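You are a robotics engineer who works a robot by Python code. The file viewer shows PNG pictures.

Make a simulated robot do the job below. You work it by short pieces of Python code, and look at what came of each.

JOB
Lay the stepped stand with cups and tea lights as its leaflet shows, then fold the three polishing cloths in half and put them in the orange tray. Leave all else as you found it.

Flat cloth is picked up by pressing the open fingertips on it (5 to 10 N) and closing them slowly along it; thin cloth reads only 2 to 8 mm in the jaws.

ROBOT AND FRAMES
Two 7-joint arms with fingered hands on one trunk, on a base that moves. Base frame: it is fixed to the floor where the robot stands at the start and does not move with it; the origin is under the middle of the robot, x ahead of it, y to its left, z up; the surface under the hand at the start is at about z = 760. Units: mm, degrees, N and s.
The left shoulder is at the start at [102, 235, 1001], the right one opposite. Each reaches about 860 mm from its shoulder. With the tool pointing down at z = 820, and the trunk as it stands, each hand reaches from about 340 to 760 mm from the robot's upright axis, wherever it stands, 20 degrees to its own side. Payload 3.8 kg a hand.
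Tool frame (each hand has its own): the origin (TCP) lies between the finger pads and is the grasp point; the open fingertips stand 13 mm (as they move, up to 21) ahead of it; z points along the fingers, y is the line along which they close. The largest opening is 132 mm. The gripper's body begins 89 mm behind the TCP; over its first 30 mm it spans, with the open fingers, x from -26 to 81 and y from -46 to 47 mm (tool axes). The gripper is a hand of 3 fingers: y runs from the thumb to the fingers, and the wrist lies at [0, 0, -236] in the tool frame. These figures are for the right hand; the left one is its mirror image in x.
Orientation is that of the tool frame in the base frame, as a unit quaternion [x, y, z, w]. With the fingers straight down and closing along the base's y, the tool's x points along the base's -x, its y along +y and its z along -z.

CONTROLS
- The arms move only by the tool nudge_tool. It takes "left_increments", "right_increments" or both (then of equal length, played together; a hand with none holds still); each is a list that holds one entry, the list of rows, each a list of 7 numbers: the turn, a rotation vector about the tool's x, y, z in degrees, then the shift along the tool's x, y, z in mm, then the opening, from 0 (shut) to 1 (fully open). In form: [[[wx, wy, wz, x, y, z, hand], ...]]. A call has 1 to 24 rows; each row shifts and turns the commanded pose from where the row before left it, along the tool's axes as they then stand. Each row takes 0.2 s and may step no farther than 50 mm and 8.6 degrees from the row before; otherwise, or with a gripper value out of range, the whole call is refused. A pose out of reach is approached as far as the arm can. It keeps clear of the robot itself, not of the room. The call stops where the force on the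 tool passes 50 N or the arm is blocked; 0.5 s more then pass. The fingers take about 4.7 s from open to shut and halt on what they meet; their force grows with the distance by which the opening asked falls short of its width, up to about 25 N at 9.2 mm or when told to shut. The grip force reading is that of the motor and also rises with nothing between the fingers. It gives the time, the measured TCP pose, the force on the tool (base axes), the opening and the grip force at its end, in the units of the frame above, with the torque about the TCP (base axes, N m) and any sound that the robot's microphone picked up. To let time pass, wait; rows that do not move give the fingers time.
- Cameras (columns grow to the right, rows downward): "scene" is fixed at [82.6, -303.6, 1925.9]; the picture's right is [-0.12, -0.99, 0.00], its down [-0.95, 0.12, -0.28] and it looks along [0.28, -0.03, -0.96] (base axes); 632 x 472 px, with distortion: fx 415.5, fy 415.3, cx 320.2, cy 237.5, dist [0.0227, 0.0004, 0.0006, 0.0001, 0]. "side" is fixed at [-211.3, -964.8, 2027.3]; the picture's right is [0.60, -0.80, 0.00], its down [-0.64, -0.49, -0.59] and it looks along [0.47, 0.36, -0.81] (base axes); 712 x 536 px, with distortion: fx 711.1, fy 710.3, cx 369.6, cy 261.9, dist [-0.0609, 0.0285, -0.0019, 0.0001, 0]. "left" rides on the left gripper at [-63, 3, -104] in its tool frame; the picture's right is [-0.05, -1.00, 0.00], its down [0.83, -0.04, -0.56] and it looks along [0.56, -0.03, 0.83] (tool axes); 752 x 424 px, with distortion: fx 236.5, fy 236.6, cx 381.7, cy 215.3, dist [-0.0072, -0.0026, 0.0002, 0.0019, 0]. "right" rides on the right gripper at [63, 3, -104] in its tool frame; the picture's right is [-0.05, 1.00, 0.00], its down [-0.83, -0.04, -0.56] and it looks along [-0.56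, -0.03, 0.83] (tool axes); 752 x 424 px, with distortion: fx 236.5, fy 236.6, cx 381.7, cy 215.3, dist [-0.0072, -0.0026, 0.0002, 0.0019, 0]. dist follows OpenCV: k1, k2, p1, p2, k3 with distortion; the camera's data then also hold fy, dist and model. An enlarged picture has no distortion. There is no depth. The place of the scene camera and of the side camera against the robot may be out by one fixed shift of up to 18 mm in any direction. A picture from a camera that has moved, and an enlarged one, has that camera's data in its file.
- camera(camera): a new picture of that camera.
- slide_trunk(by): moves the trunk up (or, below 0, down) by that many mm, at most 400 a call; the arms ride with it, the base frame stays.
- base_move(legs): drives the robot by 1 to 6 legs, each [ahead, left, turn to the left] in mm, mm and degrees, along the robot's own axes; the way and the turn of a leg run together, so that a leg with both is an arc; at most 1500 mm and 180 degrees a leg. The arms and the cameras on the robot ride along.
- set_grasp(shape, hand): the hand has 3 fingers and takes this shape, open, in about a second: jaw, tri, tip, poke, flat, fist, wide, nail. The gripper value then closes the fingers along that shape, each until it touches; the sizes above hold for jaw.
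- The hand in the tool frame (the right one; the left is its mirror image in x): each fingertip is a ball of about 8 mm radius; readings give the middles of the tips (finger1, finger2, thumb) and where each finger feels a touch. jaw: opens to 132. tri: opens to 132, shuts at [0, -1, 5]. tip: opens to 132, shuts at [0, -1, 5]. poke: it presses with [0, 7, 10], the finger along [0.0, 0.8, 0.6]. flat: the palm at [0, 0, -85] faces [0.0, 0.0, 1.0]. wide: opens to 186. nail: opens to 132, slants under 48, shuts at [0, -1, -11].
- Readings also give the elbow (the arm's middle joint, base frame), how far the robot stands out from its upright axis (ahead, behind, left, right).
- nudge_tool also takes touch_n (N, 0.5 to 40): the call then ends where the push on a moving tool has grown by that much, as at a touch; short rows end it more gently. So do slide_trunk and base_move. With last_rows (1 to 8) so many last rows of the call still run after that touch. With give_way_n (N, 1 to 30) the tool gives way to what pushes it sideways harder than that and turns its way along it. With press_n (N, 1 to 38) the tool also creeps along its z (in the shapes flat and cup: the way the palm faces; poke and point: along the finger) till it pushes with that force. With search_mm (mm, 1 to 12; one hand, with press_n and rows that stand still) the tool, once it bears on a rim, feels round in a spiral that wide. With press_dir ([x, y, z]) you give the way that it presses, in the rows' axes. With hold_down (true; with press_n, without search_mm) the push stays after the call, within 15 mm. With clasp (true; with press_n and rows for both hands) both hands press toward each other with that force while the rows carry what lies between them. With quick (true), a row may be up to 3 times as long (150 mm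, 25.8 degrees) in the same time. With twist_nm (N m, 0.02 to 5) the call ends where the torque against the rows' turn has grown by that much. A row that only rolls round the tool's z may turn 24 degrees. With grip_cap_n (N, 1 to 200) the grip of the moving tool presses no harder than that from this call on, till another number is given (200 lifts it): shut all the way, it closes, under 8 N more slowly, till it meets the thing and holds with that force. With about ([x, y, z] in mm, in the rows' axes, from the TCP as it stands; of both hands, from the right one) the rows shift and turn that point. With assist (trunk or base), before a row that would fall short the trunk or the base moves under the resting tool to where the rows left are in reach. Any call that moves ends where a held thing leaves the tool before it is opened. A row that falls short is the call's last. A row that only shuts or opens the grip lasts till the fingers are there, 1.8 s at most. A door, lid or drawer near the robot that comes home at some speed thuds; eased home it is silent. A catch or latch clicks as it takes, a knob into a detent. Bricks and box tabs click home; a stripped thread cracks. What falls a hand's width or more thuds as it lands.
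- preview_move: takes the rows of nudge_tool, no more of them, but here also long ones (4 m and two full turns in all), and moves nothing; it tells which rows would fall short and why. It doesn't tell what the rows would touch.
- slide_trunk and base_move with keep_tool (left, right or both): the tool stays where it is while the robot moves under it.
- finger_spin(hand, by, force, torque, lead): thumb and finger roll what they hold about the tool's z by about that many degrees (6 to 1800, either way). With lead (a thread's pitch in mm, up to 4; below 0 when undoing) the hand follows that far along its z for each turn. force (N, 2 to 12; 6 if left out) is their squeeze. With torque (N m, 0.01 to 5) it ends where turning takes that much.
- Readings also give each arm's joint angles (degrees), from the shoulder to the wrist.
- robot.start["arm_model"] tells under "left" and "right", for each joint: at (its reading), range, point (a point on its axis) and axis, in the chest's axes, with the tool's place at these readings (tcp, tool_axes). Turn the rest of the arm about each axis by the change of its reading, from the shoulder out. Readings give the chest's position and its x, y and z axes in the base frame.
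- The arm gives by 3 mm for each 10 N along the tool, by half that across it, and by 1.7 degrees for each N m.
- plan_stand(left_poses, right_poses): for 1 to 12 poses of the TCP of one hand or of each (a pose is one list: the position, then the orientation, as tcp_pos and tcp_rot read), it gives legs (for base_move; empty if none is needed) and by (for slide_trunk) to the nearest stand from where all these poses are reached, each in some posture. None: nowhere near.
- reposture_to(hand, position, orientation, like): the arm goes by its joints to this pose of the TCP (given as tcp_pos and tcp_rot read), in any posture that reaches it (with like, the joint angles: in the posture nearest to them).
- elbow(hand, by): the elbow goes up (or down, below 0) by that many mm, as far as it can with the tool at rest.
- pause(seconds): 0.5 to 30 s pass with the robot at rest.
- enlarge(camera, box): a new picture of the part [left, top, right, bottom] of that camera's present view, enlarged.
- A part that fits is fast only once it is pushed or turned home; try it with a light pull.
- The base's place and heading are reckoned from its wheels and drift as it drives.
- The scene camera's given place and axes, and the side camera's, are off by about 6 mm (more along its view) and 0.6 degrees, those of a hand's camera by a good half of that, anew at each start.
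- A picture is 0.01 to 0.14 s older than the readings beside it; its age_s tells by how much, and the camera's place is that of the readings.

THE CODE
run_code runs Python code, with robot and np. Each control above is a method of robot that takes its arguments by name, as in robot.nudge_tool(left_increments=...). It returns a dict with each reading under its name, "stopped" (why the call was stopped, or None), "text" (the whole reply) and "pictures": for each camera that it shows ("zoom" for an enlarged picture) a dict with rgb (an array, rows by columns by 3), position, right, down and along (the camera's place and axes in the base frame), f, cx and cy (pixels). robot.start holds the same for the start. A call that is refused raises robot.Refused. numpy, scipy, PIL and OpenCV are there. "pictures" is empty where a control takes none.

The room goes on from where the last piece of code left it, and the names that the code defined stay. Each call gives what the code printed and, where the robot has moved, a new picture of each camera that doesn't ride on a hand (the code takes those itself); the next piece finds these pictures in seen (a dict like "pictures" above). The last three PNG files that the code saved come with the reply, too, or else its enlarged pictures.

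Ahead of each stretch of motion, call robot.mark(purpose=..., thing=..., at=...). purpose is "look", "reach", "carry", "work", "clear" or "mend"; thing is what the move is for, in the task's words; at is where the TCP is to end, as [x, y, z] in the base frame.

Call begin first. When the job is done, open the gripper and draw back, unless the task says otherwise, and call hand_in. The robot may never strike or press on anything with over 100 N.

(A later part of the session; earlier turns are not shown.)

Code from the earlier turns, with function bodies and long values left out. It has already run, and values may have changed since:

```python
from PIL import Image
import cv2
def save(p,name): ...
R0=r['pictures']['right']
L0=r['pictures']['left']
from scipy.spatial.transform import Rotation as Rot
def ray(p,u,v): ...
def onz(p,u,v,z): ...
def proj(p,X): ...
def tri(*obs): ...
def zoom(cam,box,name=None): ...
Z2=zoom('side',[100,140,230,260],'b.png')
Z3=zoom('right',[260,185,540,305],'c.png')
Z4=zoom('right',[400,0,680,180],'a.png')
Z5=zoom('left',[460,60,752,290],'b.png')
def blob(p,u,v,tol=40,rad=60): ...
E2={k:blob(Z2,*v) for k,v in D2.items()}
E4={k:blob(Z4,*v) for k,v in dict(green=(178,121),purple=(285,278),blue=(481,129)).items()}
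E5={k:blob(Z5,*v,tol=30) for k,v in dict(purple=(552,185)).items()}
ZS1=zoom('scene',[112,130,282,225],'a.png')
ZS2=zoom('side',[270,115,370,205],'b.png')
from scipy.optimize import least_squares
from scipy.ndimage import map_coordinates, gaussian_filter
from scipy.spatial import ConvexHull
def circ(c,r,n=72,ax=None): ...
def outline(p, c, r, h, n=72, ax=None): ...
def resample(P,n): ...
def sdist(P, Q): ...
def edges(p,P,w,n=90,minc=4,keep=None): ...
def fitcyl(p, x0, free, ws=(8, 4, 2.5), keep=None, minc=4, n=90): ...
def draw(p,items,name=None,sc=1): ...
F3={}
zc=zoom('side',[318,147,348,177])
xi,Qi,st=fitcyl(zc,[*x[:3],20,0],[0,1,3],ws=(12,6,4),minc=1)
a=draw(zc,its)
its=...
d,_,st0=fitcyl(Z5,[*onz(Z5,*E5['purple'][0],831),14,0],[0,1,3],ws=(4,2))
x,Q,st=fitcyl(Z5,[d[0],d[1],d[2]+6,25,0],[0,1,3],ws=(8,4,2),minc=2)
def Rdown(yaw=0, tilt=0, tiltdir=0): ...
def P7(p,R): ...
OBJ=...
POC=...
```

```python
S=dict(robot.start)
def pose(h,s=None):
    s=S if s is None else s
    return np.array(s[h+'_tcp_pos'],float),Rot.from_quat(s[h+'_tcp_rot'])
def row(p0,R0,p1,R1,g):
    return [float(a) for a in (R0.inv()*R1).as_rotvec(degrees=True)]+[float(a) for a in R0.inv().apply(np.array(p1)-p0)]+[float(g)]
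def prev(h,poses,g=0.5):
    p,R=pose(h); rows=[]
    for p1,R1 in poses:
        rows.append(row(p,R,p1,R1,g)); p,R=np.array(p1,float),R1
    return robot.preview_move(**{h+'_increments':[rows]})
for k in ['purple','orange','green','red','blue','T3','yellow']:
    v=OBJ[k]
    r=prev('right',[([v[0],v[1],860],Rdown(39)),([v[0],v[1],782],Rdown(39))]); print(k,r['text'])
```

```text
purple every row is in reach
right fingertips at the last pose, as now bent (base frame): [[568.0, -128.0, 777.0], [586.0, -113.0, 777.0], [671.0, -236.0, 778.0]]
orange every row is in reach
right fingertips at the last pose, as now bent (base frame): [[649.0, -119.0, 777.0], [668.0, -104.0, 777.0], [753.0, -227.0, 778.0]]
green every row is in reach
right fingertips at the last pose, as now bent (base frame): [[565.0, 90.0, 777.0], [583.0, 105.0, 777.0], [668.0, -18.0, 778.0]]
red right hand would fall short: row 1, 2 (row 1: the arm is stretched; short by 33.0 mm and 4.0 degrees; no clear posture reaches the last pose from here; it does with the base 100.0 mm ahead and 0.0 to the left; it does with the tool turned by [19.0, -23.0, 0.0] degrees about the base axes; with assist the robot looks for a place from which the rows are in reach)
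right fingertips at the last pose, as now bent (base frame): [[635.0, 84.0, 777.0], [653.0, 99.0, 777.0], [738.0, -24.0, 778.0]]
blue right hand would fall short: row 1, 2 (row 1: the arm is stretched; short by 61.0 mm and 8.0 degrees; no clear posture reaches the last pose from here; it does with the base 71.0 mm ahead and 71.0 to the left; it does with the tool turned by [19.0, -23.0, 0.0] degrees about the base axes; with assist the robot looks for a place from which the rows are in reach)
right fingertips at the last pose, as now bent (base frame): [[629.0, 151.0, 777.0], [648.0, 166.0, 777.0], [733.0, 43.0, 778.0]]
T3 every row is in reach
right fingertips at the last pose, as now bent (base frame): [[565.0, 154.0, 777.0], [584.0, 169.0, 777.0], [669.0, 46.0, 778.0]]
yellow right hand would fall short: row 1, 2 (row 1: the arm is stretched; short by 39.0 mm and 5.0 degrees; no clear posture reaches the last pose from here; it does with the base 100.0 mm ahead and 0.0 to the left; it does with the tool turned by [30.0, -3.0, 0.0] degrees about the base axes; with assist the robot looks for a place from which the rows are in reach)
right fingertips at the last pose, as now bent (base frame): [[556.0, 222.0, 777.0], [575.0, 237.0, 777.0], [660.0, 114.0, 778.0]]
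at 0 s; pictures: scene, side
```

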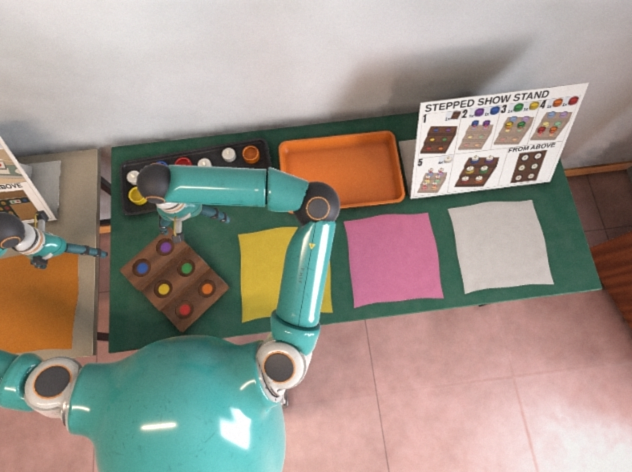

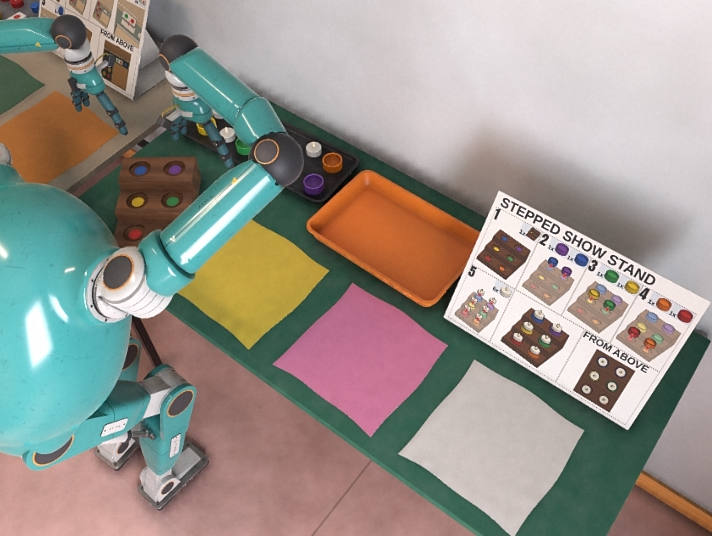

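```python
for k in ['blue','yellow','red','T3','T5','T6','T2']:
    v=OBJ[k]
    for yaw in (39,-39):
        r=prev('left',[([v[0],v[1],840],Rdown(yaw)),([v[0],v[1],782],Rdown(yaw))]); print('L',k,yaw,r['text'].split('\n')[0][:230])
for k in ['T4','T5','T2','red']:
    v=OBJ[k]
    r=prev('right',[([v[0],v[1],830],Rdown(39)),([v[0],v[1],782],Rdown(39))]); print('R',k,r['text'].split('\n')[0][:230])
for h in ('left','right'):
  for k,v in POC.items():
    r=prev(h,[([v[0],v[1],900],Rdown(39)),([v[0],v[1],v[2]+18],Rdown(39))]); print(h,k,r['text'].split('\n')[0][:230])
```

```text
L blue 39 every row is in reach
L blue -39 every row is in reach
L yellow 39 every row is in reach
L yellow -39 every row is in reach
L red 39 every row is in reach
L red -39 every row is in reach
L T3 39 every row is in reach
L T3 -39 every row is in reach
L T5 39 left hand would fall short: row 1, 2 (row 1: the arm is stretched; short by 24.0 mm and 2.0 degrees; no clear posture reaches the last pose from here; it does with the base 100.0 mm ahead and 0.0 to the left; it does with the tool
L T5 -39 left hand would fall short: row 1, 2 (row 1: the arm is stretched; short by 25.0 mm and 2.0 degrees; no clear posture reaches the last pose from here; it does with the base 100.0 mm ahead and 0.0 to the left; it does with the tool
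L T6 39 every row is in reach
L T6 -39 every row is in reach
L T2 39 every row is in reach
L T2 -39 every row is in reach
R T4 right hand would fall short: row 1, 2 (row 1: the arm is stretched; short by 6.0 mm and 1.0 degrees; the last pose is in reach with the trunk moved by -50.0 mm; with assist the robot looks for a place from which the rows are in re
R T5 every row is in reach
R T2 every row is in reach
R red right hand would fall short: row 1, 2 (row 1: the arm is stretched; short by 30.0 mm and 4.0 degrees; no clear posture reaches the last pose from here; it does with the base 100.0 mm ahead and 0.0 to the left; it does with the too
left blue every row is in reach
left purple every row is in reach
left yellow every row is in reach
left green every row is in reach
left red every row is in reach
left orange every row is in reach
right blue every row is in reach
right purple every row is in reach
right yellow every row is in reach
right green every row is in reach
right red every row is in reach
right orange every row is in reach
at 0 s; pictures: scene, side
```

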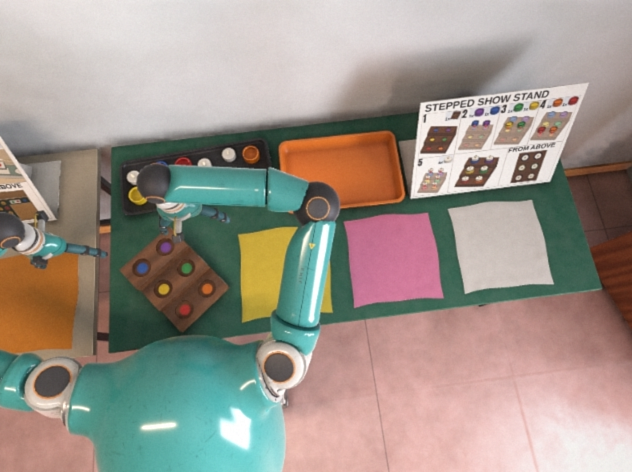

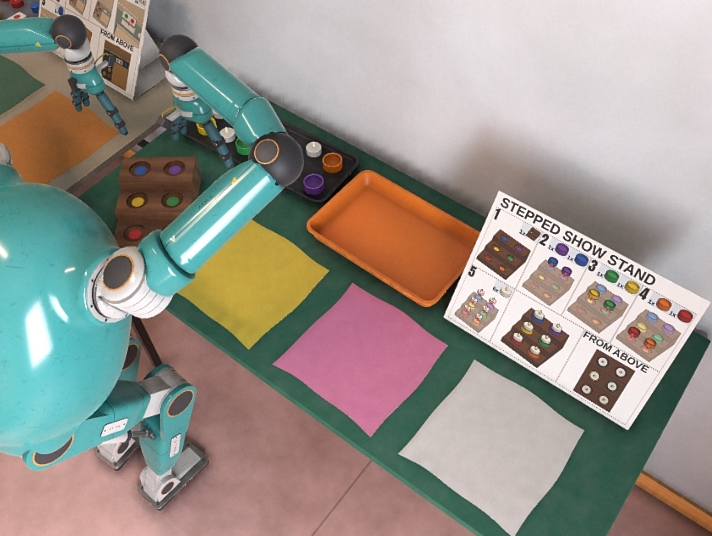

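```python
from scipy.spatial.transform import Slerp
from scipy.interpolate import PchipInterpolator
G={'left':1.0,'right':1.0}
LOG=[]
def upd(r):
    for k,v in r.items():
        if k not in('pictures',): S[k]=v
    return r
def brief(h):
    p,R=pose(h); z=R.apply([0,0,1]); y=R.apply([0,1,0])
    return f"{h} t={S['time_s']} p={p} yaw={np.degrees(np.arctan2(y[1],y[0]))-90:.1f} z={np.round(z,3).tolist()} F={S[h+'_ft_force']} T={S[h+'_wrist_torque']} open={S[h+'_opening']} gf={S[h+'_gripper_force']} tips={S[h+'_fingertips']} stop={S.get('stopped')}"
def chaikin(P,n=3,cut=25):
    P=[np.array(p,float) for p in P]
    for it in range(n):
        Q=[P[0]]
        for i in range(1,len(P)-1):
            a,b,c=P[i-1],P[i],P[i+1]
            la,lc=np.linalg.norm(a-b),np.linalg.norm(c-b)
            Q+=[b+(a-b)/max(la,1e-6)*min(cut,la*0.3),b+(c-b)/max(lc,1e-6)*min(cut,lc*0.3)]
        P=Q+[P[-1]]
    return np.array(P)
def plan(h,pts,R1=None,g=None,step=40,n=None,grange=(0,1),rrange=(0,1),cut=25,start=None,ease=0.5):
    p0,R0=pose(h) if start is None else start
    R1=R0 if R1 is None else R1; g0=G[h]; g=g0 if g is None else g
    P=chaikin([p0]+list(pts),cut=cut); s=np.r_[0,np.cumsum(np.linalg.norm(np.diff(P,axis=0),axis=1))]
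    ang=np.degrees((R0.inv()*R1).magnitude())
    pk=1+0.5*ease
    if n is None: n=int(max(1,np.ceil(pk*s[-1]/step),np.ceil(pk*ang/7.5/(rrange[1]-rrange[0]))))
    t=np.arange(1,n+1)/n; u=(1-ease)*t+ease*(3*t**2-2*t**3)
    sl=Slerp([0,1],Rot.concatenate([R0,R1])); out=[]
    for ti,ui in zip(t,u):
        p=np.array([np.interp(ui*s[-1],s,P[:,k]) for k in range(3)])
        out.append((p,sl(np.clip((ui-rrange[0])/(rrange[1]-rrange[0]),0,1)),g0+(g-g0)*np.clip((ti-grange[0])/(grange[1]-grange[0]+1e-9),0,1)))
    return out
def torows(h,seq,start=None):
    p,R=pose(h) if start is None else start; rows=[]
    for p1,R1,g in seq:
        rows.append(row(p,R,p1,R1,g)); p,R=np.array(p1,float),R1
    return rows
def run(seqs,check=True,**kw):
    rows={h:torows(h,s) for h,s in seqs.items()}; n=max(len(r) for r in rows.values())
    for h in rows: rows[h]+= [[0,0,0,0,0,0,rows[h][-1][6]]]*(n-len(rows[h]))
    for i in range(0,n,24):
        a={h+'_increments':[r[i:i+24]] for h,r in rows.items()}
        if check:
            t=robot.preview_move(**a)['text']
            if 'every row is in reach' not in t: raise RuntimeError(t)
        r=upd(robot.nudge_tool(**a,**kw))
        for h in rows: G[h]=rows[h][min(i+24,n)-1][6]
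        LOG.append(r['text'])
        if r['stopped']: break
    for h in rows: print(brief(h))
    return r
def go(h,pts,R1=None,g=None,kw={},**k): return run({h:plan(h,pts,R1,g,**k)},**kw)
def mark(purpose,thing,at): robot.mark(purpose=purpose,thing=thing,at=[float(a) for a in at])
def cam(h,name=None):
    p=robot.camera(camera=h)['pictures'][h]; p['tcp']=pose(h)
    if name: save(p,name)
    return p
def zat(h,X,half=50,name=None,base=None):
    b=base if base is not None else cam(h)
    u,v=proj(b,X)[0]; W,H=b['rgb'].shape[1],b['rgb'].shape[0]
    hw=half*W/H
    l=float(np.clip(u-hw,0,W-2*hw)); t=float(np.clip(v-half,0,H-2*half))
    z=zoom(h,[int(l),int(t),int(l+2*hw),int(t+2*half)],name)
    if h in('left','right'): z['tcp']=pose(h)
    return z
R0['tcp']=Z3['tcp']=Z4['tcp']=pose('right'); L0['tcp']=Z5['tcp']=pose('left')
mark('reach','purple cup',[624,-179,835])
r=go('right',[[600,-165,890],[624,-179,835]],Rdown(39),g=64/132,grange=(0,0.2),step=34)
print(r['text'])
C1=cam('right','a.png')
```

```text
right t=2.6 p=[ 624.  -179.1  834.6] yaw=39.2 z=[0.003, 0.003, -1.0] F=[0.1, -0.2, 0.5] T=[0.02, 0.03, -0.01] open=64.1 gf=0.2 tips=[[11.8, 39.6, 3.3], [-12.1, 39.7, 5.0], [0.2, -40.9, 4.1]] stop=None
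time_s: 2.6
left_tcp_pos: [409.3, 288.0, 888.1]
left_tcp_rot: [0.004, 1.0, 0.0, -0.002]
left_ft_force: [0.0, -0.1, -0.1]
left_wrist_torque: [0.03, 0.01, 0.0]
left_opening: 131.9
left_gripper_force: 0.1
left_shape: jaw
left_fingertips: [[-12.3, 74.0, 4.9], [11.0, 74.0, 4.8], [-0.2, -74.9, 4.3]]
left_joint angles: [108.3, 97.4, -53.8, 125.7, -69.4, 97.9, -32.4]
left_elbow: [231.9, 522.0, 1074.0]
right_tcp_pos: [624.0, -179.1, 834.6]
right_tcp_rot: [-0.335, 0.942, 0.001, 0.002]
right_ft_force: [0.1, -0.2, 0.5]
right_wrist_torque: [0.02, 0.03, -0.01]
right_opening: 64.1
right_gripper_force: 0.2
right_shape: jaw
right_fingertips: [[11.8, 39.6, 3.3], [-12.1, 39.7, 5.0], [0.2, -40.9, 4.1]]
right_joint angles: [124.4, 58.1, -80.7, 75.4, 99.8, -90.9, -84.2]
right_elbow: [391.9, -368.9, 1060.1]
right joints allow a turn about the tool's z of: [260.0, -80.0]
trunk travel left (down, up): [-299.0, 182.0]
robot x, y, heading: [-0.4, 2.6, 0.2]
stands out: [680.0, 290.0, 590.0, 440.0]
chest position: [55.4, -0.1, 999.7]
chest axes: [[0.842, 0.0, -0.5395], [0.0, 1.0, 0.0], [0.5395, 0.0, 0.842]]
at 3 s; pictures: scene, side, a.png
```

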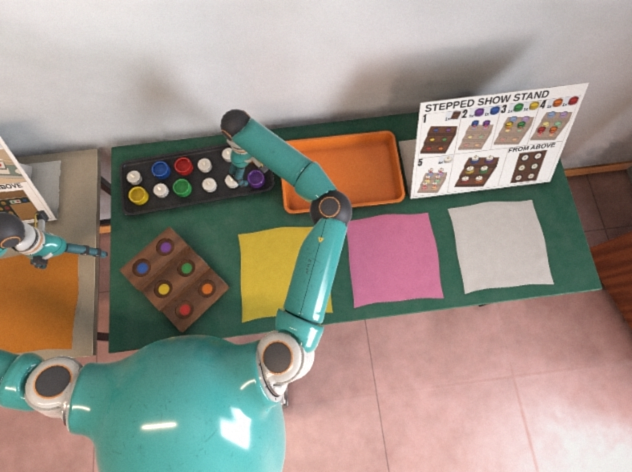

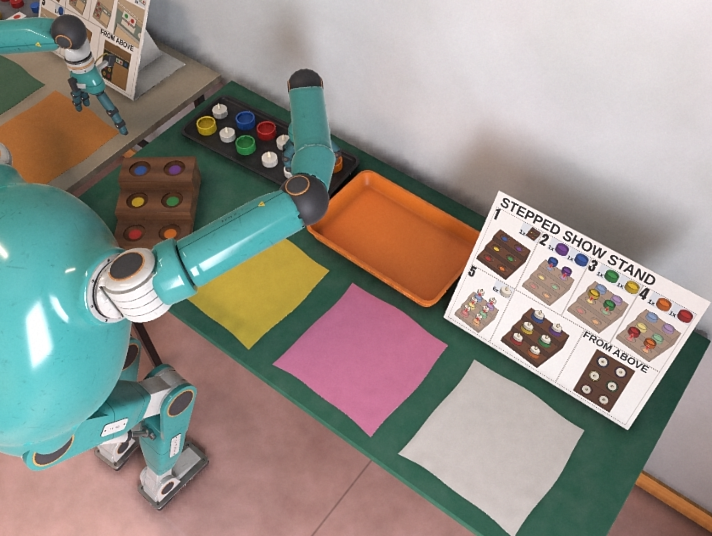

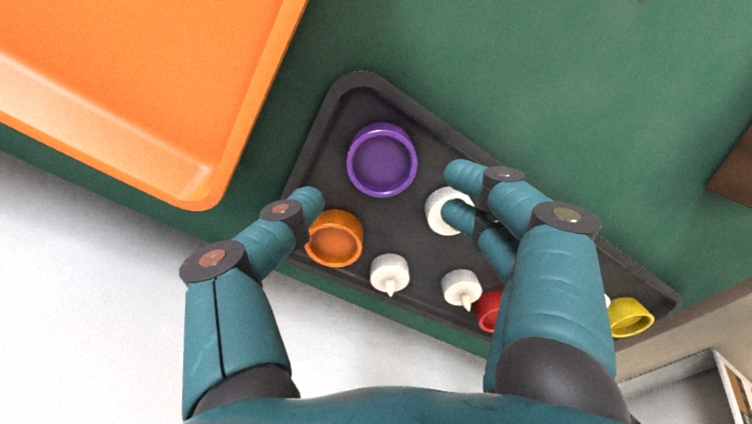

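```python
ZA=zoom('right',[280,105,520,320],'a.png'); ZA['tcp']=pose('right')
its=[]; FA={}
for nm,r_,h_ in [('purple',23.85,21.2),('orange',23.85,21.2),('T4',19,16),('T5',19,16)]:
    x0=F3[nm].copy(); x0[3:]=r_,h_
    x,Q,st=fitcyl(ZA,x0,[0,1,2],ws=(14,8,4,2.5)); x2,_,st2=fitcyl(ZA,x,[0,1,2,4],ws=(3,2)); FA[nm]=x
    print(nm,x,st,x2,st2,'stereo',tri((ZA,*proj(ZA,x[:3])[0]),(Z3,*proj(Z3,F3[nm][:3])[0])))
    its+=[('l',outline(ZA,x[:3],x[3],x[4])),('l',proj(ZA,circ(x[:3],x[3])))]
def ball(p,c,r):
    d=np.array(c)-p['position']; L=np.linalg.norm(d); d/=L
    return proj(p,circ(np.array(c)-d*r*r/L,r*np.sqrt(1-(r/L)**2),48,ax=d))
def tipsW(h):
    p,R=pose(h); return [p+R.apply(t) for t in S[h+'_fingertips']]
for t in tipsW('right'): its.append(('l',ball(ZA,t,8),(255,255,0)))
draw(ZA,its,'a.png',2)
ZS4=zoom('scene',[112,130,282,225],'b.png')
ZS5=zoom('side',[175,85,305,185],'c.png')
ZS6=zoom('side',[100,140,230,260])
```

```text
purple [ 621.7 -179.2  786.5   23.9   21.2] (90, 89, 0.24) [ 621.7 -179.3  786.6   23.9   20.8] (90, 89, 0.23) stereo (array([ 621.8, -179.2,  788.4]), [0.8, 0.8])
orange [ 703.  -170.4  787.8   23.9   21.2] (76, 74, 0.2) [ 703.4 -170.2  787.4   23.9   21.6] (76, 74, 0.19) stereo (array([ 703.5, -170.2,  788.4]), [0.9, 0.9])
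T4 [ 712.2 -103.7  782.    19.    16. ] (86, 85, 0.22) [ 712.6 -103.4  781.7   19.    16.2] (86, 85, 0.2) stereo (array([ 712.8, -103.5,  782.6]), [0.8, 0.8])
T5 [686.  -29.6 781.5  19.   16. ] (84, 84, 0.13) [686.4 -29.  781.1  19.   16.2] (84, 84, 0.18) stereo (array([686.5, -29.4, 782. ]), [0.8, 0.8])
at 3 s; pictures: a.png, b.png, c.png
```

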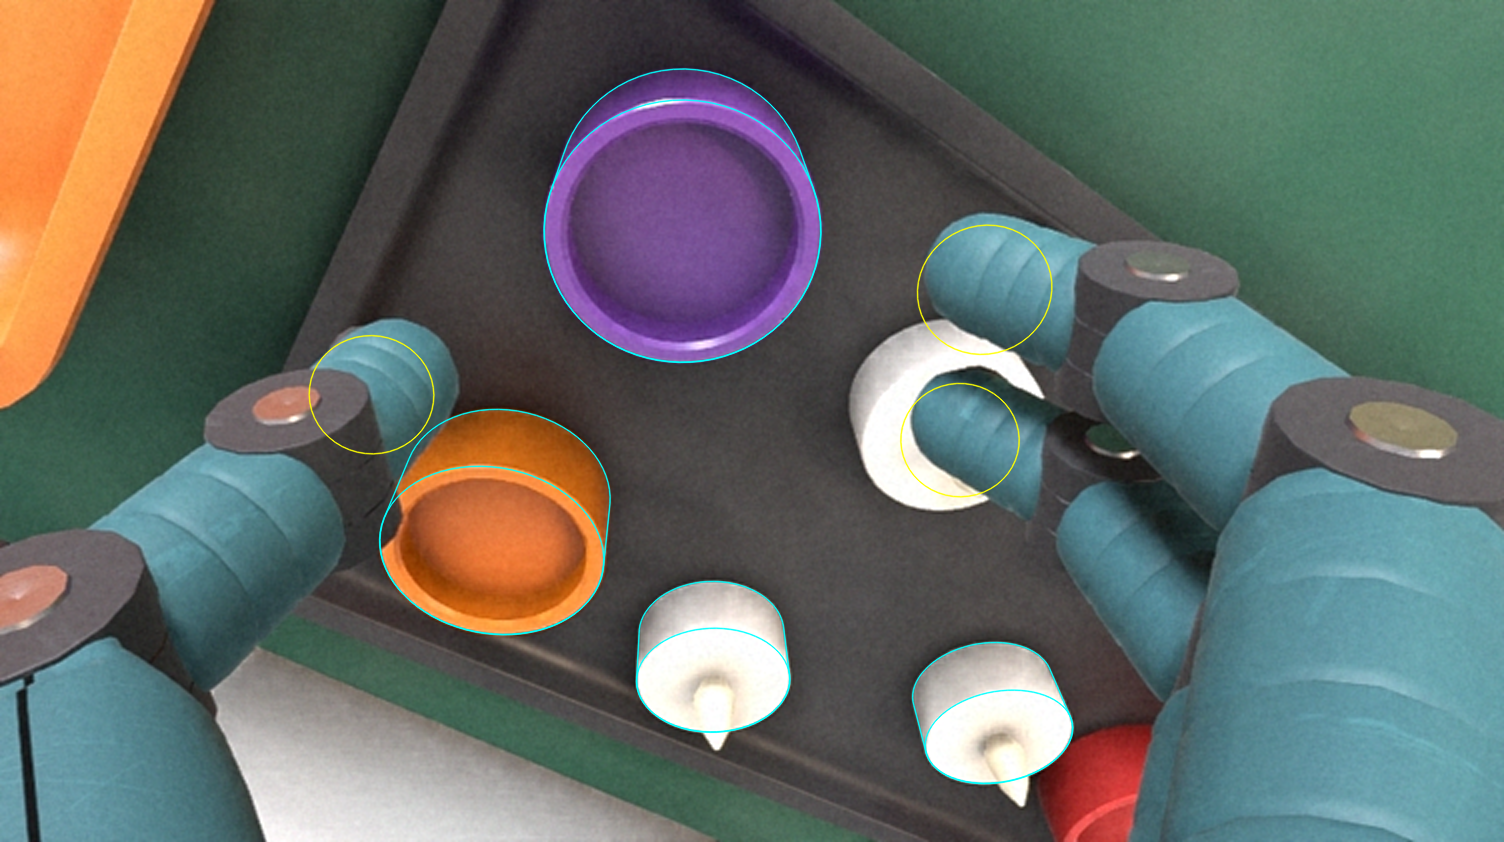

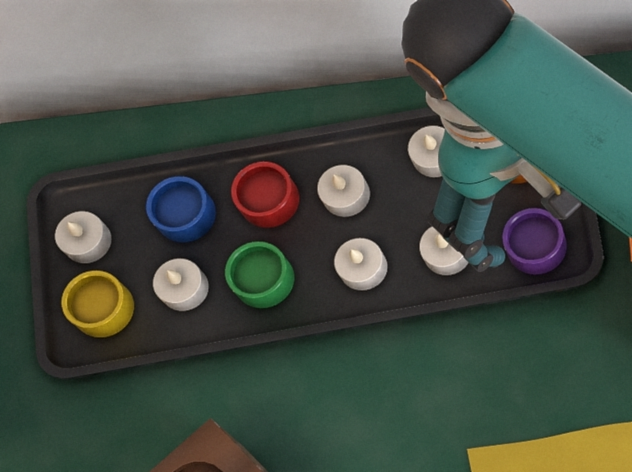

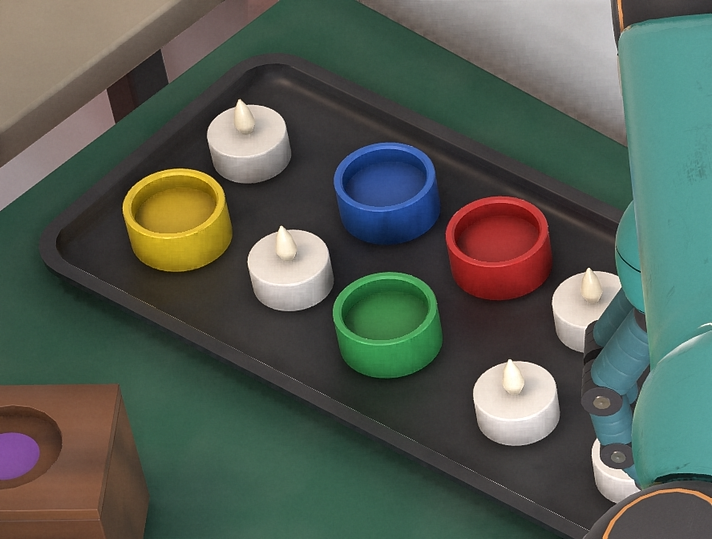

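```python
Zt1=zoom('right',[275,170,345,240]); Zt2=zoom('right',[425,150,515,240])
def tipdraw(p,tw,rad=8,sc=1): return draw(p,[('l',ball(p,t,rad),(255,255,0)) for t in tw],None,sc)
tw=tipsW('right')
a=tipdraw(Zt1,tw); b=tipdraw(Zt2,tw); Image.fromarray(np.hstack([a,b])).save('a.png')
p0,Rr0=pose('right',robot.start); tw0=[p0+Rr0.apply(t) for t in robot.start['right_fingertips']]
im=tipdraw(R0,tw0,8,6); Image.fromarray(np.hstack([im[140*6:250*6,195*6:295*6],im[140*6:250*6,480*6:580*6]])).save('b.png')
```

```text
at 3 s; pictures: a.png, b.png
```

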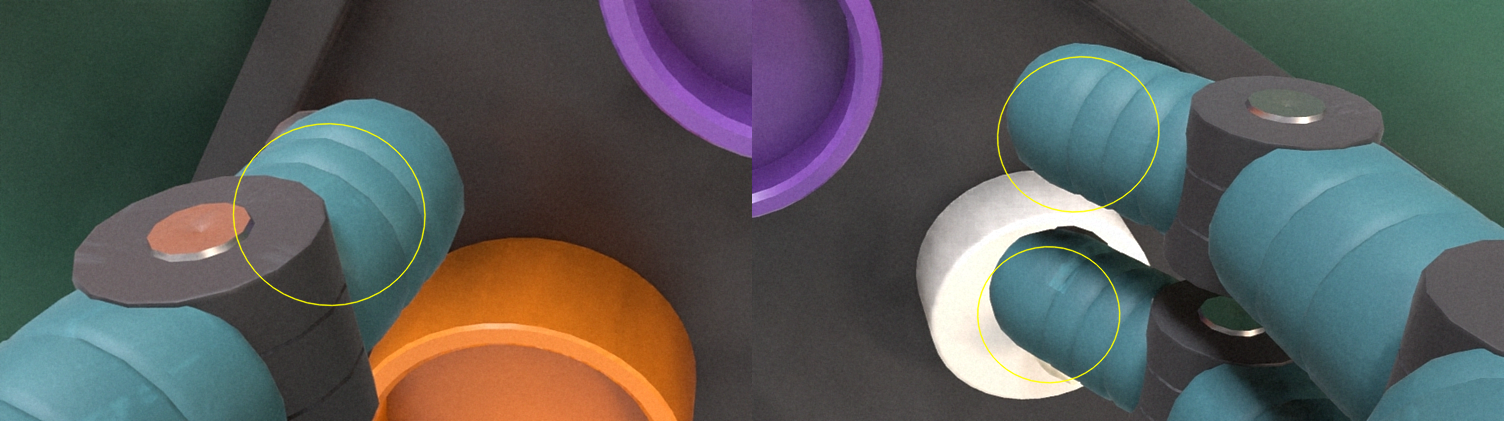

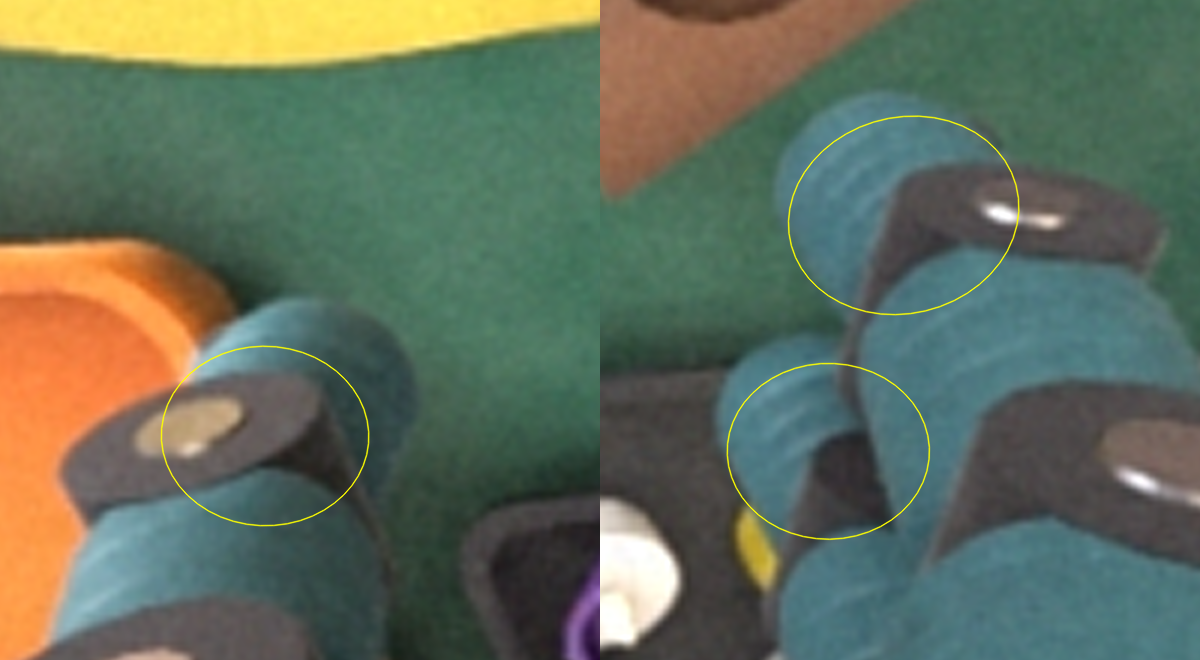

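```python
CAL={'right':np.zeros(6),'left':np.zeros(6)}
def fix(p,h,c=None):
    c=CAL[h] if c is None else c
    q=dict(p); pt,Rt=p['tcp']
    q['position']=np.array(p['position'])+Rt.apply(c[:3])
    dR=Rot.from_rotvec(Rt.apply(np.radians(c[3:6])))
    for k in('right','down','along'): q[k]=dR.apply(p[k])
    return q
Zt1['tcp']=Zt2['tcp']=pose('right')
def arcpts(p,h,t,rad,c,a0,a1,w):
    q=fix(p,h,c); P=ball(q,t,rad); cen=P.mean(0)
    Q=edges(p,P,w,n=90,minc=2.0)
    if len(Q)==0: return Q
    an=np.degrees(np.arctan2(-(Q[:,1]-cen[1]),Q[:,0]-cen[0]))
    return Q[((an-a0)%360)<((a1-a0)%360)]
views=[(Zt1,tw[2],1,(-10,100),8),(Zt2,tw[0],0,(100,230),8),(Zt2,tw[1],0,(110,230),8),(R0,tw0[2],1,(0,100),2),(R0,tw0[0],0,(80,190),2),(R0,tw0[1],0,(100,200),2)]
v=np.array([1.2,-1,-4.7,8,8.])
for it in range(3):
    c=np.r_[v[:3],0,0,0]
    Qs=[arcpts(p,'right',t,v[3+k],c,*a,w) for p,t,k,a,w in views]
    def f(v):
        c=np.r_[v[:3],0,0,0]
        return np.concatenate([sdist(ball(fix(p,'right',c),t,v[3+k]),Q)*125/p['f'] for (p,t,k,a,w),Q in zip(views,Qs)])
    s=least_squares(f,v,loss='cauchy',f_scale=0.2); v=s.x; print(np.round(v,2).tolist(),np.median(abs(s.fun)),[len(q) for q in Qs])
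c=np.r_[v[:3],0,0,0]
a=draw(Zt1,[('l',ball(fix(Zt1,'right',c),tw[2],v[4])),('p',Qs[0])]); b=draw(Zt2,[('l',ball(fix(Zt2,'right',c),tw[0],v[3])),('l',ball(fix(Zt2,'right',c),tw[1],v[3])),('p',Qs[1]),('p',Qs[2])])
Image.fromarray(np.hstack([a,b])).save('a.png')
CAL['right']=c
for nm in FA:
    x,Q,st=fitcyl(fix(ZA,'right'),FA[nm]+np.r_[pose('right')[1].apply(c[:3]),0,0],[0,1,2],ws=(4,2.5)); print(nm,x,st)
```

```text
[1.08, -1.83, -6.44, 7.96, 6.48] 0.2918018039939614 [22, 22, 22, 5, 14, 21]
[1.46, -2.81, -8.18, 7.98, 5.51] 0.20373030521430138 [21, 33, 30, 4, 27, 25]
[1.93, -3.73, -8.8, 8.59, 5.1] 0.1649608325750122 [9, 31, 30, 10, 27, 25]
purple [ 622.6 -183.4  795.3   23.9   21.2] (90, 89, 0.24)
orange [ 703.8 -174.5  796.6   23.9   21.2] (76, 74, 0.18)
T4 [ 713.1 -107.8  790.8   19.    16. ] (86, 85, 0.16)
T5 [686.9 -33.7 790.3  19.   16. ] (85, 84, 0.22)
at 3 s; pictures: a.png
```

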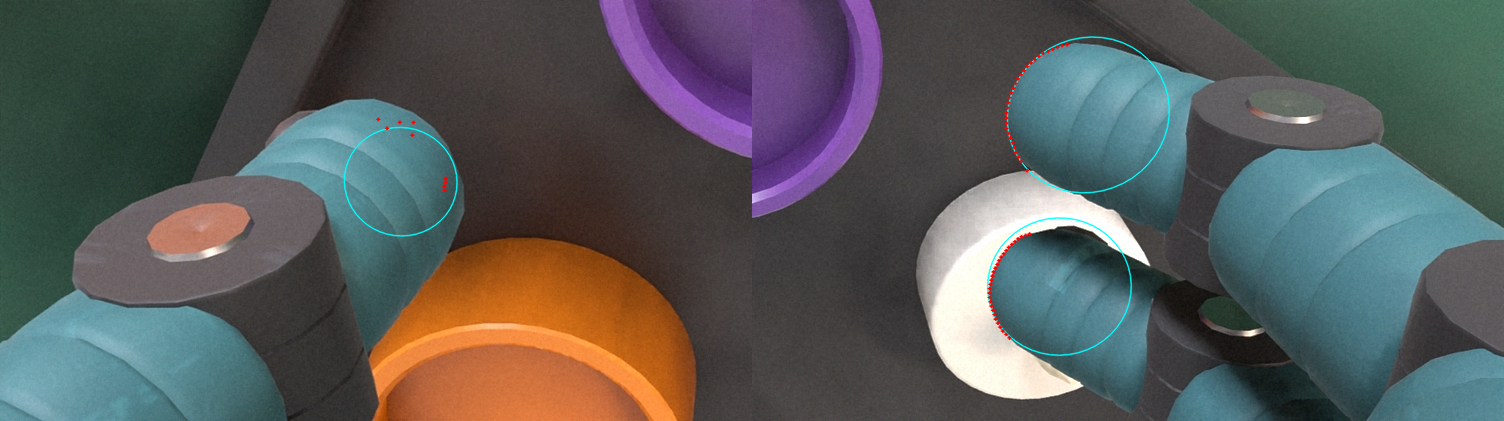

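```python
A=np.array
Qs=[A([(341,101),(365,100),(395,106),(420,121),(441,142),(455,167),(463,195),(461,222),(450,248)],float),
A([(1080,43),(1055,47),(1033,60),(1017,82),(1007,110),(1009,138),(1020,162)],float)-[752,0],
A([(1030,234),(1010,248),(996,268),(990,292),(995,318),(1012,340)],float)-[752,0],
(A([(305,297),(345,305),(385,328),(408,360),(417,397),(412,440)],float)+.5)/6-.5+[195,140],
(A([(885,92),(840,100),(800,128),(779,165),(777,210)],float)-[600,0]+.5)/6-.5+[480,140],
(A([(805,335),(765,342),(732,370),(715,410),(722,455)],float)-[600,0]+.5)/6-.5+[480,140]]
v=np.array([1.2,-1,-4.7,8,8.])
s=least_squares(f,v,loss='cauchy',f_scale=0.3); v=s.x; print(np.round(v,2).tolist(),np.round(s.fun,1))
c=np.r_[v[:3],0,0,0]
a=draw(Zt1,[('l',ball(fix(Zt1,'right',c),tw[2],v[4])),('p',Qs[0])]); b=draw(Zt2,[('l',ball(fix(Zt2,'right',c),tw[0],v[3])),('l',ball(fix(Zt2,'right',c),tw[1],v[3])),('p',Qs[1]),('p',Qs[2])])
Image.fromarray(np.hstack([a,b])).save('a.png')
CAL['right']=c
for nm in FA:
    x,Q,st=fitcyl(fix(ZA,'right'),FA[nm]+np.r_[pose('right')[1].apply(c[:3]),0,0],[0,1,2],ws=(4,2.5)); print(nm,x,st)
```

```text
[1.04, -2.13, -7.23, 7.79, 7.62] [ 0.4  0.  -0.3 -0.7 -0.7 -0.5  0.2  0.7  1.2 -0.1 -0.  -0.1 -0.4 -0.3 -0.2  0.1 -0.7 -0.9 -0.9 -0.7 -0.3  0.1  2.3  1.5  0.7 -0.  -0.4  0.   0.6  0.7  0.6
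  0.3 -0.1  0.1  0.4  0.2  0.3  0.5]
purple [ 622.2 -181.6  793.7   23.9   21.2] (90, 89, 0.24)
orange [ 703.5 -172.7  795.    23.9   21.2] (76, 74, 0.18)
T4 [ 712.8 -106.   789.2   19.    16. ] (86, 85, 0.16)
T5 [686.5 -31.9 788.7  19.   16. ] (85, 84, 0.22)
at 3 s; pictures: a.png
```

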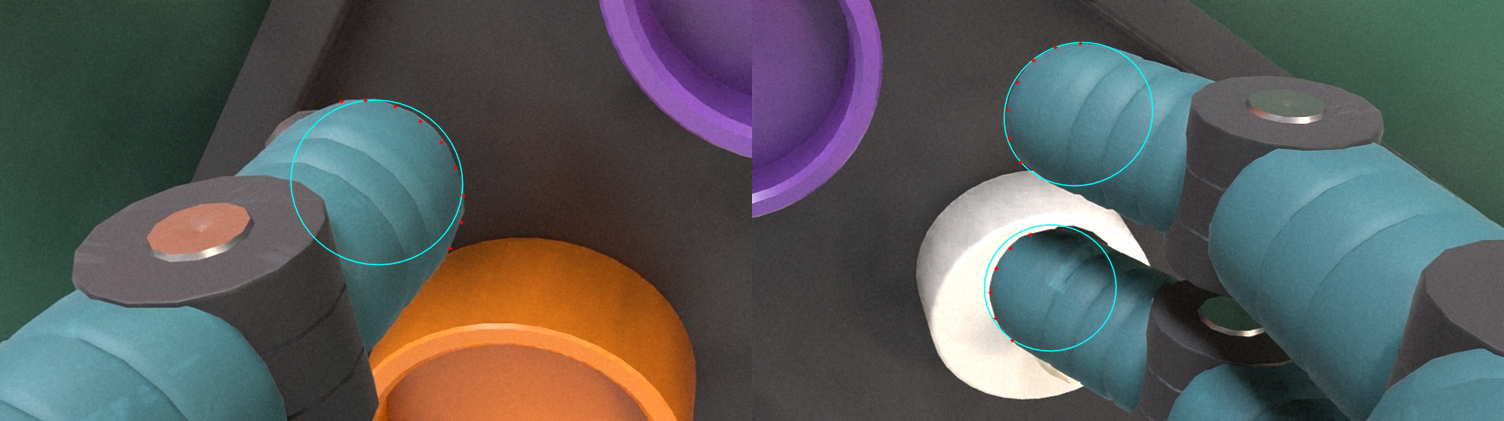

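```python
CAL['right']=np.array([1.5,-1.8,-4.5,0,0,0])
ZAf=fix(ZA,'right')
for nm in FA:
    x,Q,st=fitcyl(ZAf,FA[nm]+np.r_[pose('right')[1].apply(CAL['right'][:3]),0,0],[0,1,2],ws=(4,2.5)); print(nm,x,st)
for uv in [(490,10),(350,320),(445,5),(300,330),(790,10),(1060,210),(840,5),(1100,200)]:
    print(uv,onz(ZAf,uv[0]/2,uv[1]/2,781))
# all parts from the side camera, tied to the hand camera
for nm,uv,zt,r_,h_ in [('yellow',(174,206),793,23.85,21.2),('blue',(385,179),793,23.85,21.2),('red',(497,233),793,23.85,21.2),('green',(385,310),793,23.85,21.2),('T3',(288,258),788,19,16),('T6',(247,132),788,19,16),('T2',(515,391),788,19,16)]:
    c=onz(ZS5,*uv,zt); x,Q,st=fitcyl(ZS5,[*c,r_,h_],[0,1]); print(nm,x,st,F3.get(nm))
R=Rdown(39)
for t in [(12,38,4),(-12,38,4),(0,-39,4)]: print(np.array([621.5,-181,789])+R.apply(t))
```

```text
purple [ 621.7 -181.6  791.    23.9   21.2] (90, 89, 0.24)
orange [ 702.9 -172.7  792.3   23.9   21.2] (76, 74, 0.18)
T4 [ 712.2 -106.   786.5   19.    16. ] (86, 85, 0.16)
T5 [686.  -31.9 786.   19.   16. ] (85, 84, 0.22)
(490, 10) [ 611.4 -227.2  781. ]
(350, 320) [ 676.1 -221.6  781. ]
(445, 5) [ 615.  -233.4  781. ]
(300, 330) [ 683.8 -228.6  781. ]
(790, 10) [ 583.  -188.3  781. ]
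(1060, 210) [ 579.8 -127.4  781. ]
(840, 5) [ 577.7 -182.3  781. ]
(1100, 200) [ 574.3 -123.   781. ]
yellow [610.6 172.4 793.   23.9  21.2] (90, 89, 0.23) None
blue [683.8 105.6 793.   23.9  21.2] (90, 88, 0.22) [686.3 100.7 786.   23.9  21.3]
red [688.   37.9 793.   23.9  21.2] (89, 88, 0.24) [691.5  33.1 786.   24.   25.4]
green [618.8  44.9 793.   23.9  21.2] (90, 88, 0.25) [621.5  39.5 786.   23.9  21.5]
T3 [619.6 108.  788.   19.   16. ] (89, 88, 0.25) [622.2 103.1 780.   19.   16.4]
T6 [670.9 184.7 788.   19.   16. ] (87, 87, 0.25) None
T2 [618.6 -34.6 788.   19.   16. ] (90, 89, 0.25) [622.9 -39.9 780.   19.1  16.1]
[ 588.3 -159.   785. ]
[ 606.9 -143.9  785. ]
[ 646.  -211.3  785. ]
at 3 s; pictures: none, as the robot has not moved
```

```python
mark('reach','purple cup',[621.7,-181.5,789])
go('right',[[621.7,-181.5,812],[621.7,-181.5,789]],Rdown(30),g=56/132,grange=(0,0.3),rrange=(0,0.6),step=12)
def grip(h,cap=12,g=0.0):
    r=upd(robot.nudge_tool(**{h+'_increments':[[[0,0,0,0,0,0,g]]]},grip_cap_n=cap)); G[h]=g; LOG.append(r['text']); print(brief(h)); return r
C2=cam('right','a.png')
ZB=zoom('right',[280,130,520,300],'b.png'); ZB['tcp']=pose('right')
x,Q,st=fitcyl(fix(ZB,'right'),[621.7,-181.6,791,23.85,21.2],[0,1,2],ws=(10,5,2.5)); print(x,st)
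```

```text
right t=4.1 p=[ 621.9 -181.3  789.6] yaw=30.0 z=[-0.004, -0.001, -1.0] F=[0.3, 0.1, 0.1] T=[-0.01, 0.05, -0.01] open=55.7 gf=0.0 tips=[[12.0, 36.7, 5.4], [-12.2, 36.4, 6.3], [0.4, -37.4, 4.2]] stop=None
[ 621.1 -181.2  790.9   23.9   21.2] (88, 79, 0.4)
at 4 s; pictures: scene, side, a.png, b.png
```

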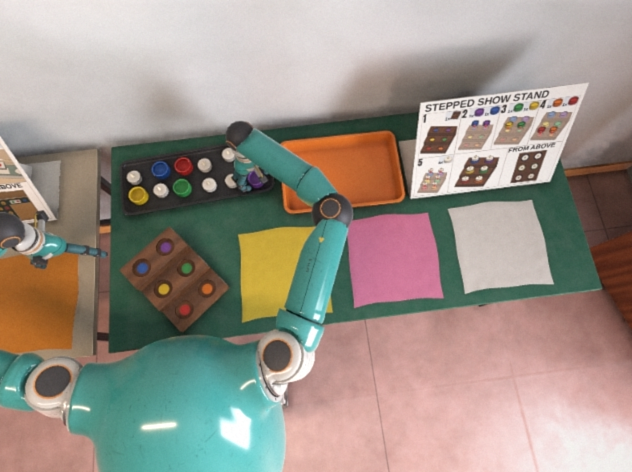

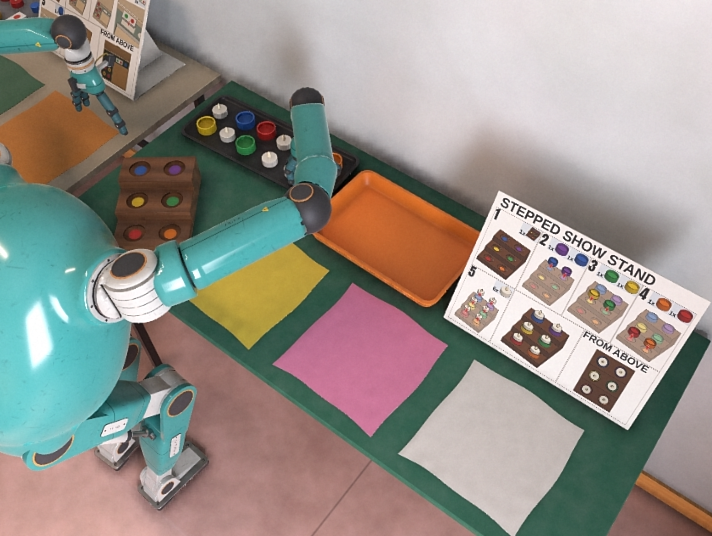

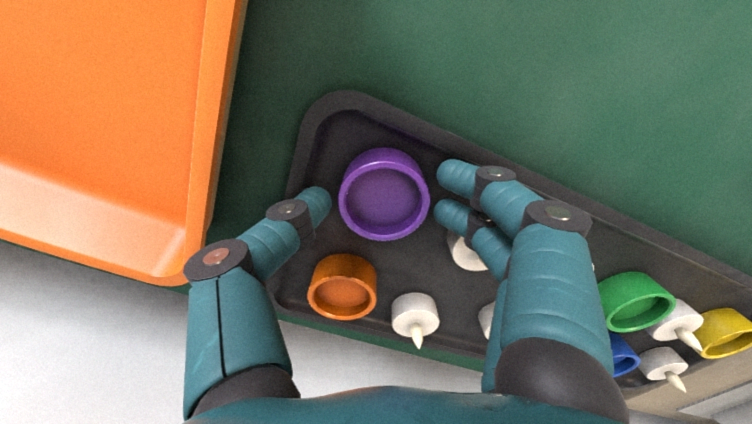

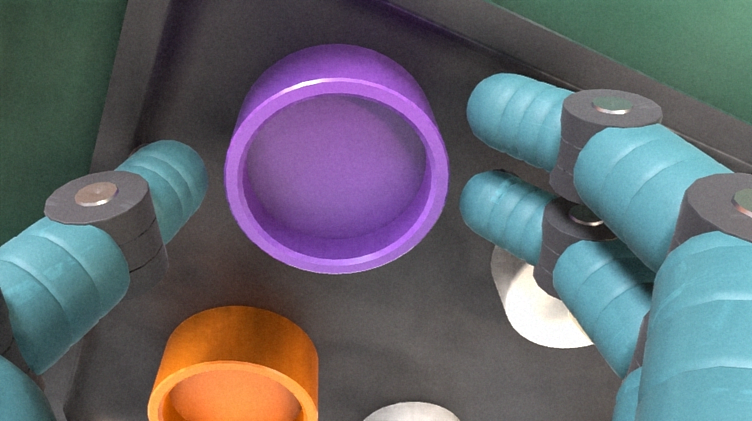

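```python
r=grip('right',12); print(r['text'])
ZC=zoom('right',[280,130,520,300],'b.png'); ZC['tcp']=pose('right')
def intool(h,X):
    p,R=pose(h); return R.inv().apply(np.array(X[:3])-p)
x,Q,st=fitcyl(fix(ZC,'right'),[621.7,-181.6,791,23.85,21.2],[0,1,2],ws=(10,5,2.5)); print(x,st,intool('right',x))
draw(ZC,[('l',outline(fix(ZC,'right'),x[:3],x[3],x[4])),('l',proj(fix(ZC,'right'),circ(x[:3],x[3])))]+[('l',ball(fix(ZC,'right'),t,8),(255,255,0)) for t in tipsW('right')],'a.png',2)
```

```text
right t=5.4 p=[ 621.9 -181.5  789.4] yaw=30.0 z=[-0.004, -0.001, -1.0] F=[0.2, 0.2, 0.2] T=[-0.04, 0.03, -0.01] open=40.3 gf=11.6 tips=[[11.8, 27.5, 5.1], [-12.2, 27.9, 4.7], [-1.1, -28.8, 3.7]] stop=None
time_s: 5.4
left_tcp_pos: [409.2, 288.0, 887.9]
left_tcp_rot: [0.004, 1.0, 0.0, -0.002]
left_ft_force: [-0.1, 0.1, 0.1]
left_mean force: [-0.03, 0.05, 0.02]
left_wrist_torque: [-0.02, -0.02, 0.0]
left_opening: 131.9
left_gripper_force: 0.0
left_shape: jaw
left_fingertips: [[-12.3, 74.0, 4.9], [11.0, 74.0, 4.8], [-0.2, -74.9, 4.3]]
left_joint angles: [108.3, 97.4, -53.8, 125.7, -69.4, 97.9, -32.4]
left_elbow: [231.9, 522.0, 1074.0]
right_tcp_pos: [621.9, -181.5, 789.4]
right_tcp_rot: [-0.259, 0.966, 0.0, -0.002]
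right_ft_force: [0.2, 0.2, 0.2]
right_mean force: [0.11, 0.05, 0.29]
right_wrist_torque: [-0.04, 0.03, -0.01]
right_opening: 40.3
right_gripper_force: 11.6
right_shape: jaw
right_fingertips: [[11.8, 27.5, 5.1], [-12.2, 27.9, 4.7], [-1.1, -28.8, 3.7]]
right_touch: [[9.1, 21.4, 5.8], [-9.1, 23.2, 4.8], [-0.2, -23.4, 4.0]]
right_joint angles: [120.1, 57.8, -81.4, 76.9, 97.5, -87.0, -74.4]
right_elbow: [392.9, -372.9, 1038.0]
right joints allow a turn about the tool's z of: [250.0, -90.0]
trunk travel left (down, up): [-299.0, 182.0]
robot x, y, heading: [-0.4, 2.6, 0.2]
stands out: [680.0, 290.0, 590.0, 440.0]
chest position: [55.4, -0.1, 999.7]
chest axes: [[0.842, 0.0, -0.5395], [0.0, 1.0, 0.0], [0.5395, 0.0, 0.842]]
[ 620.9 -180.9  791.1   23.9   21.2] (84, 70, 0.43) [ 0.6  1.  -1.7]
at 5 s; pictures: scene, side, b.png, a.png
```

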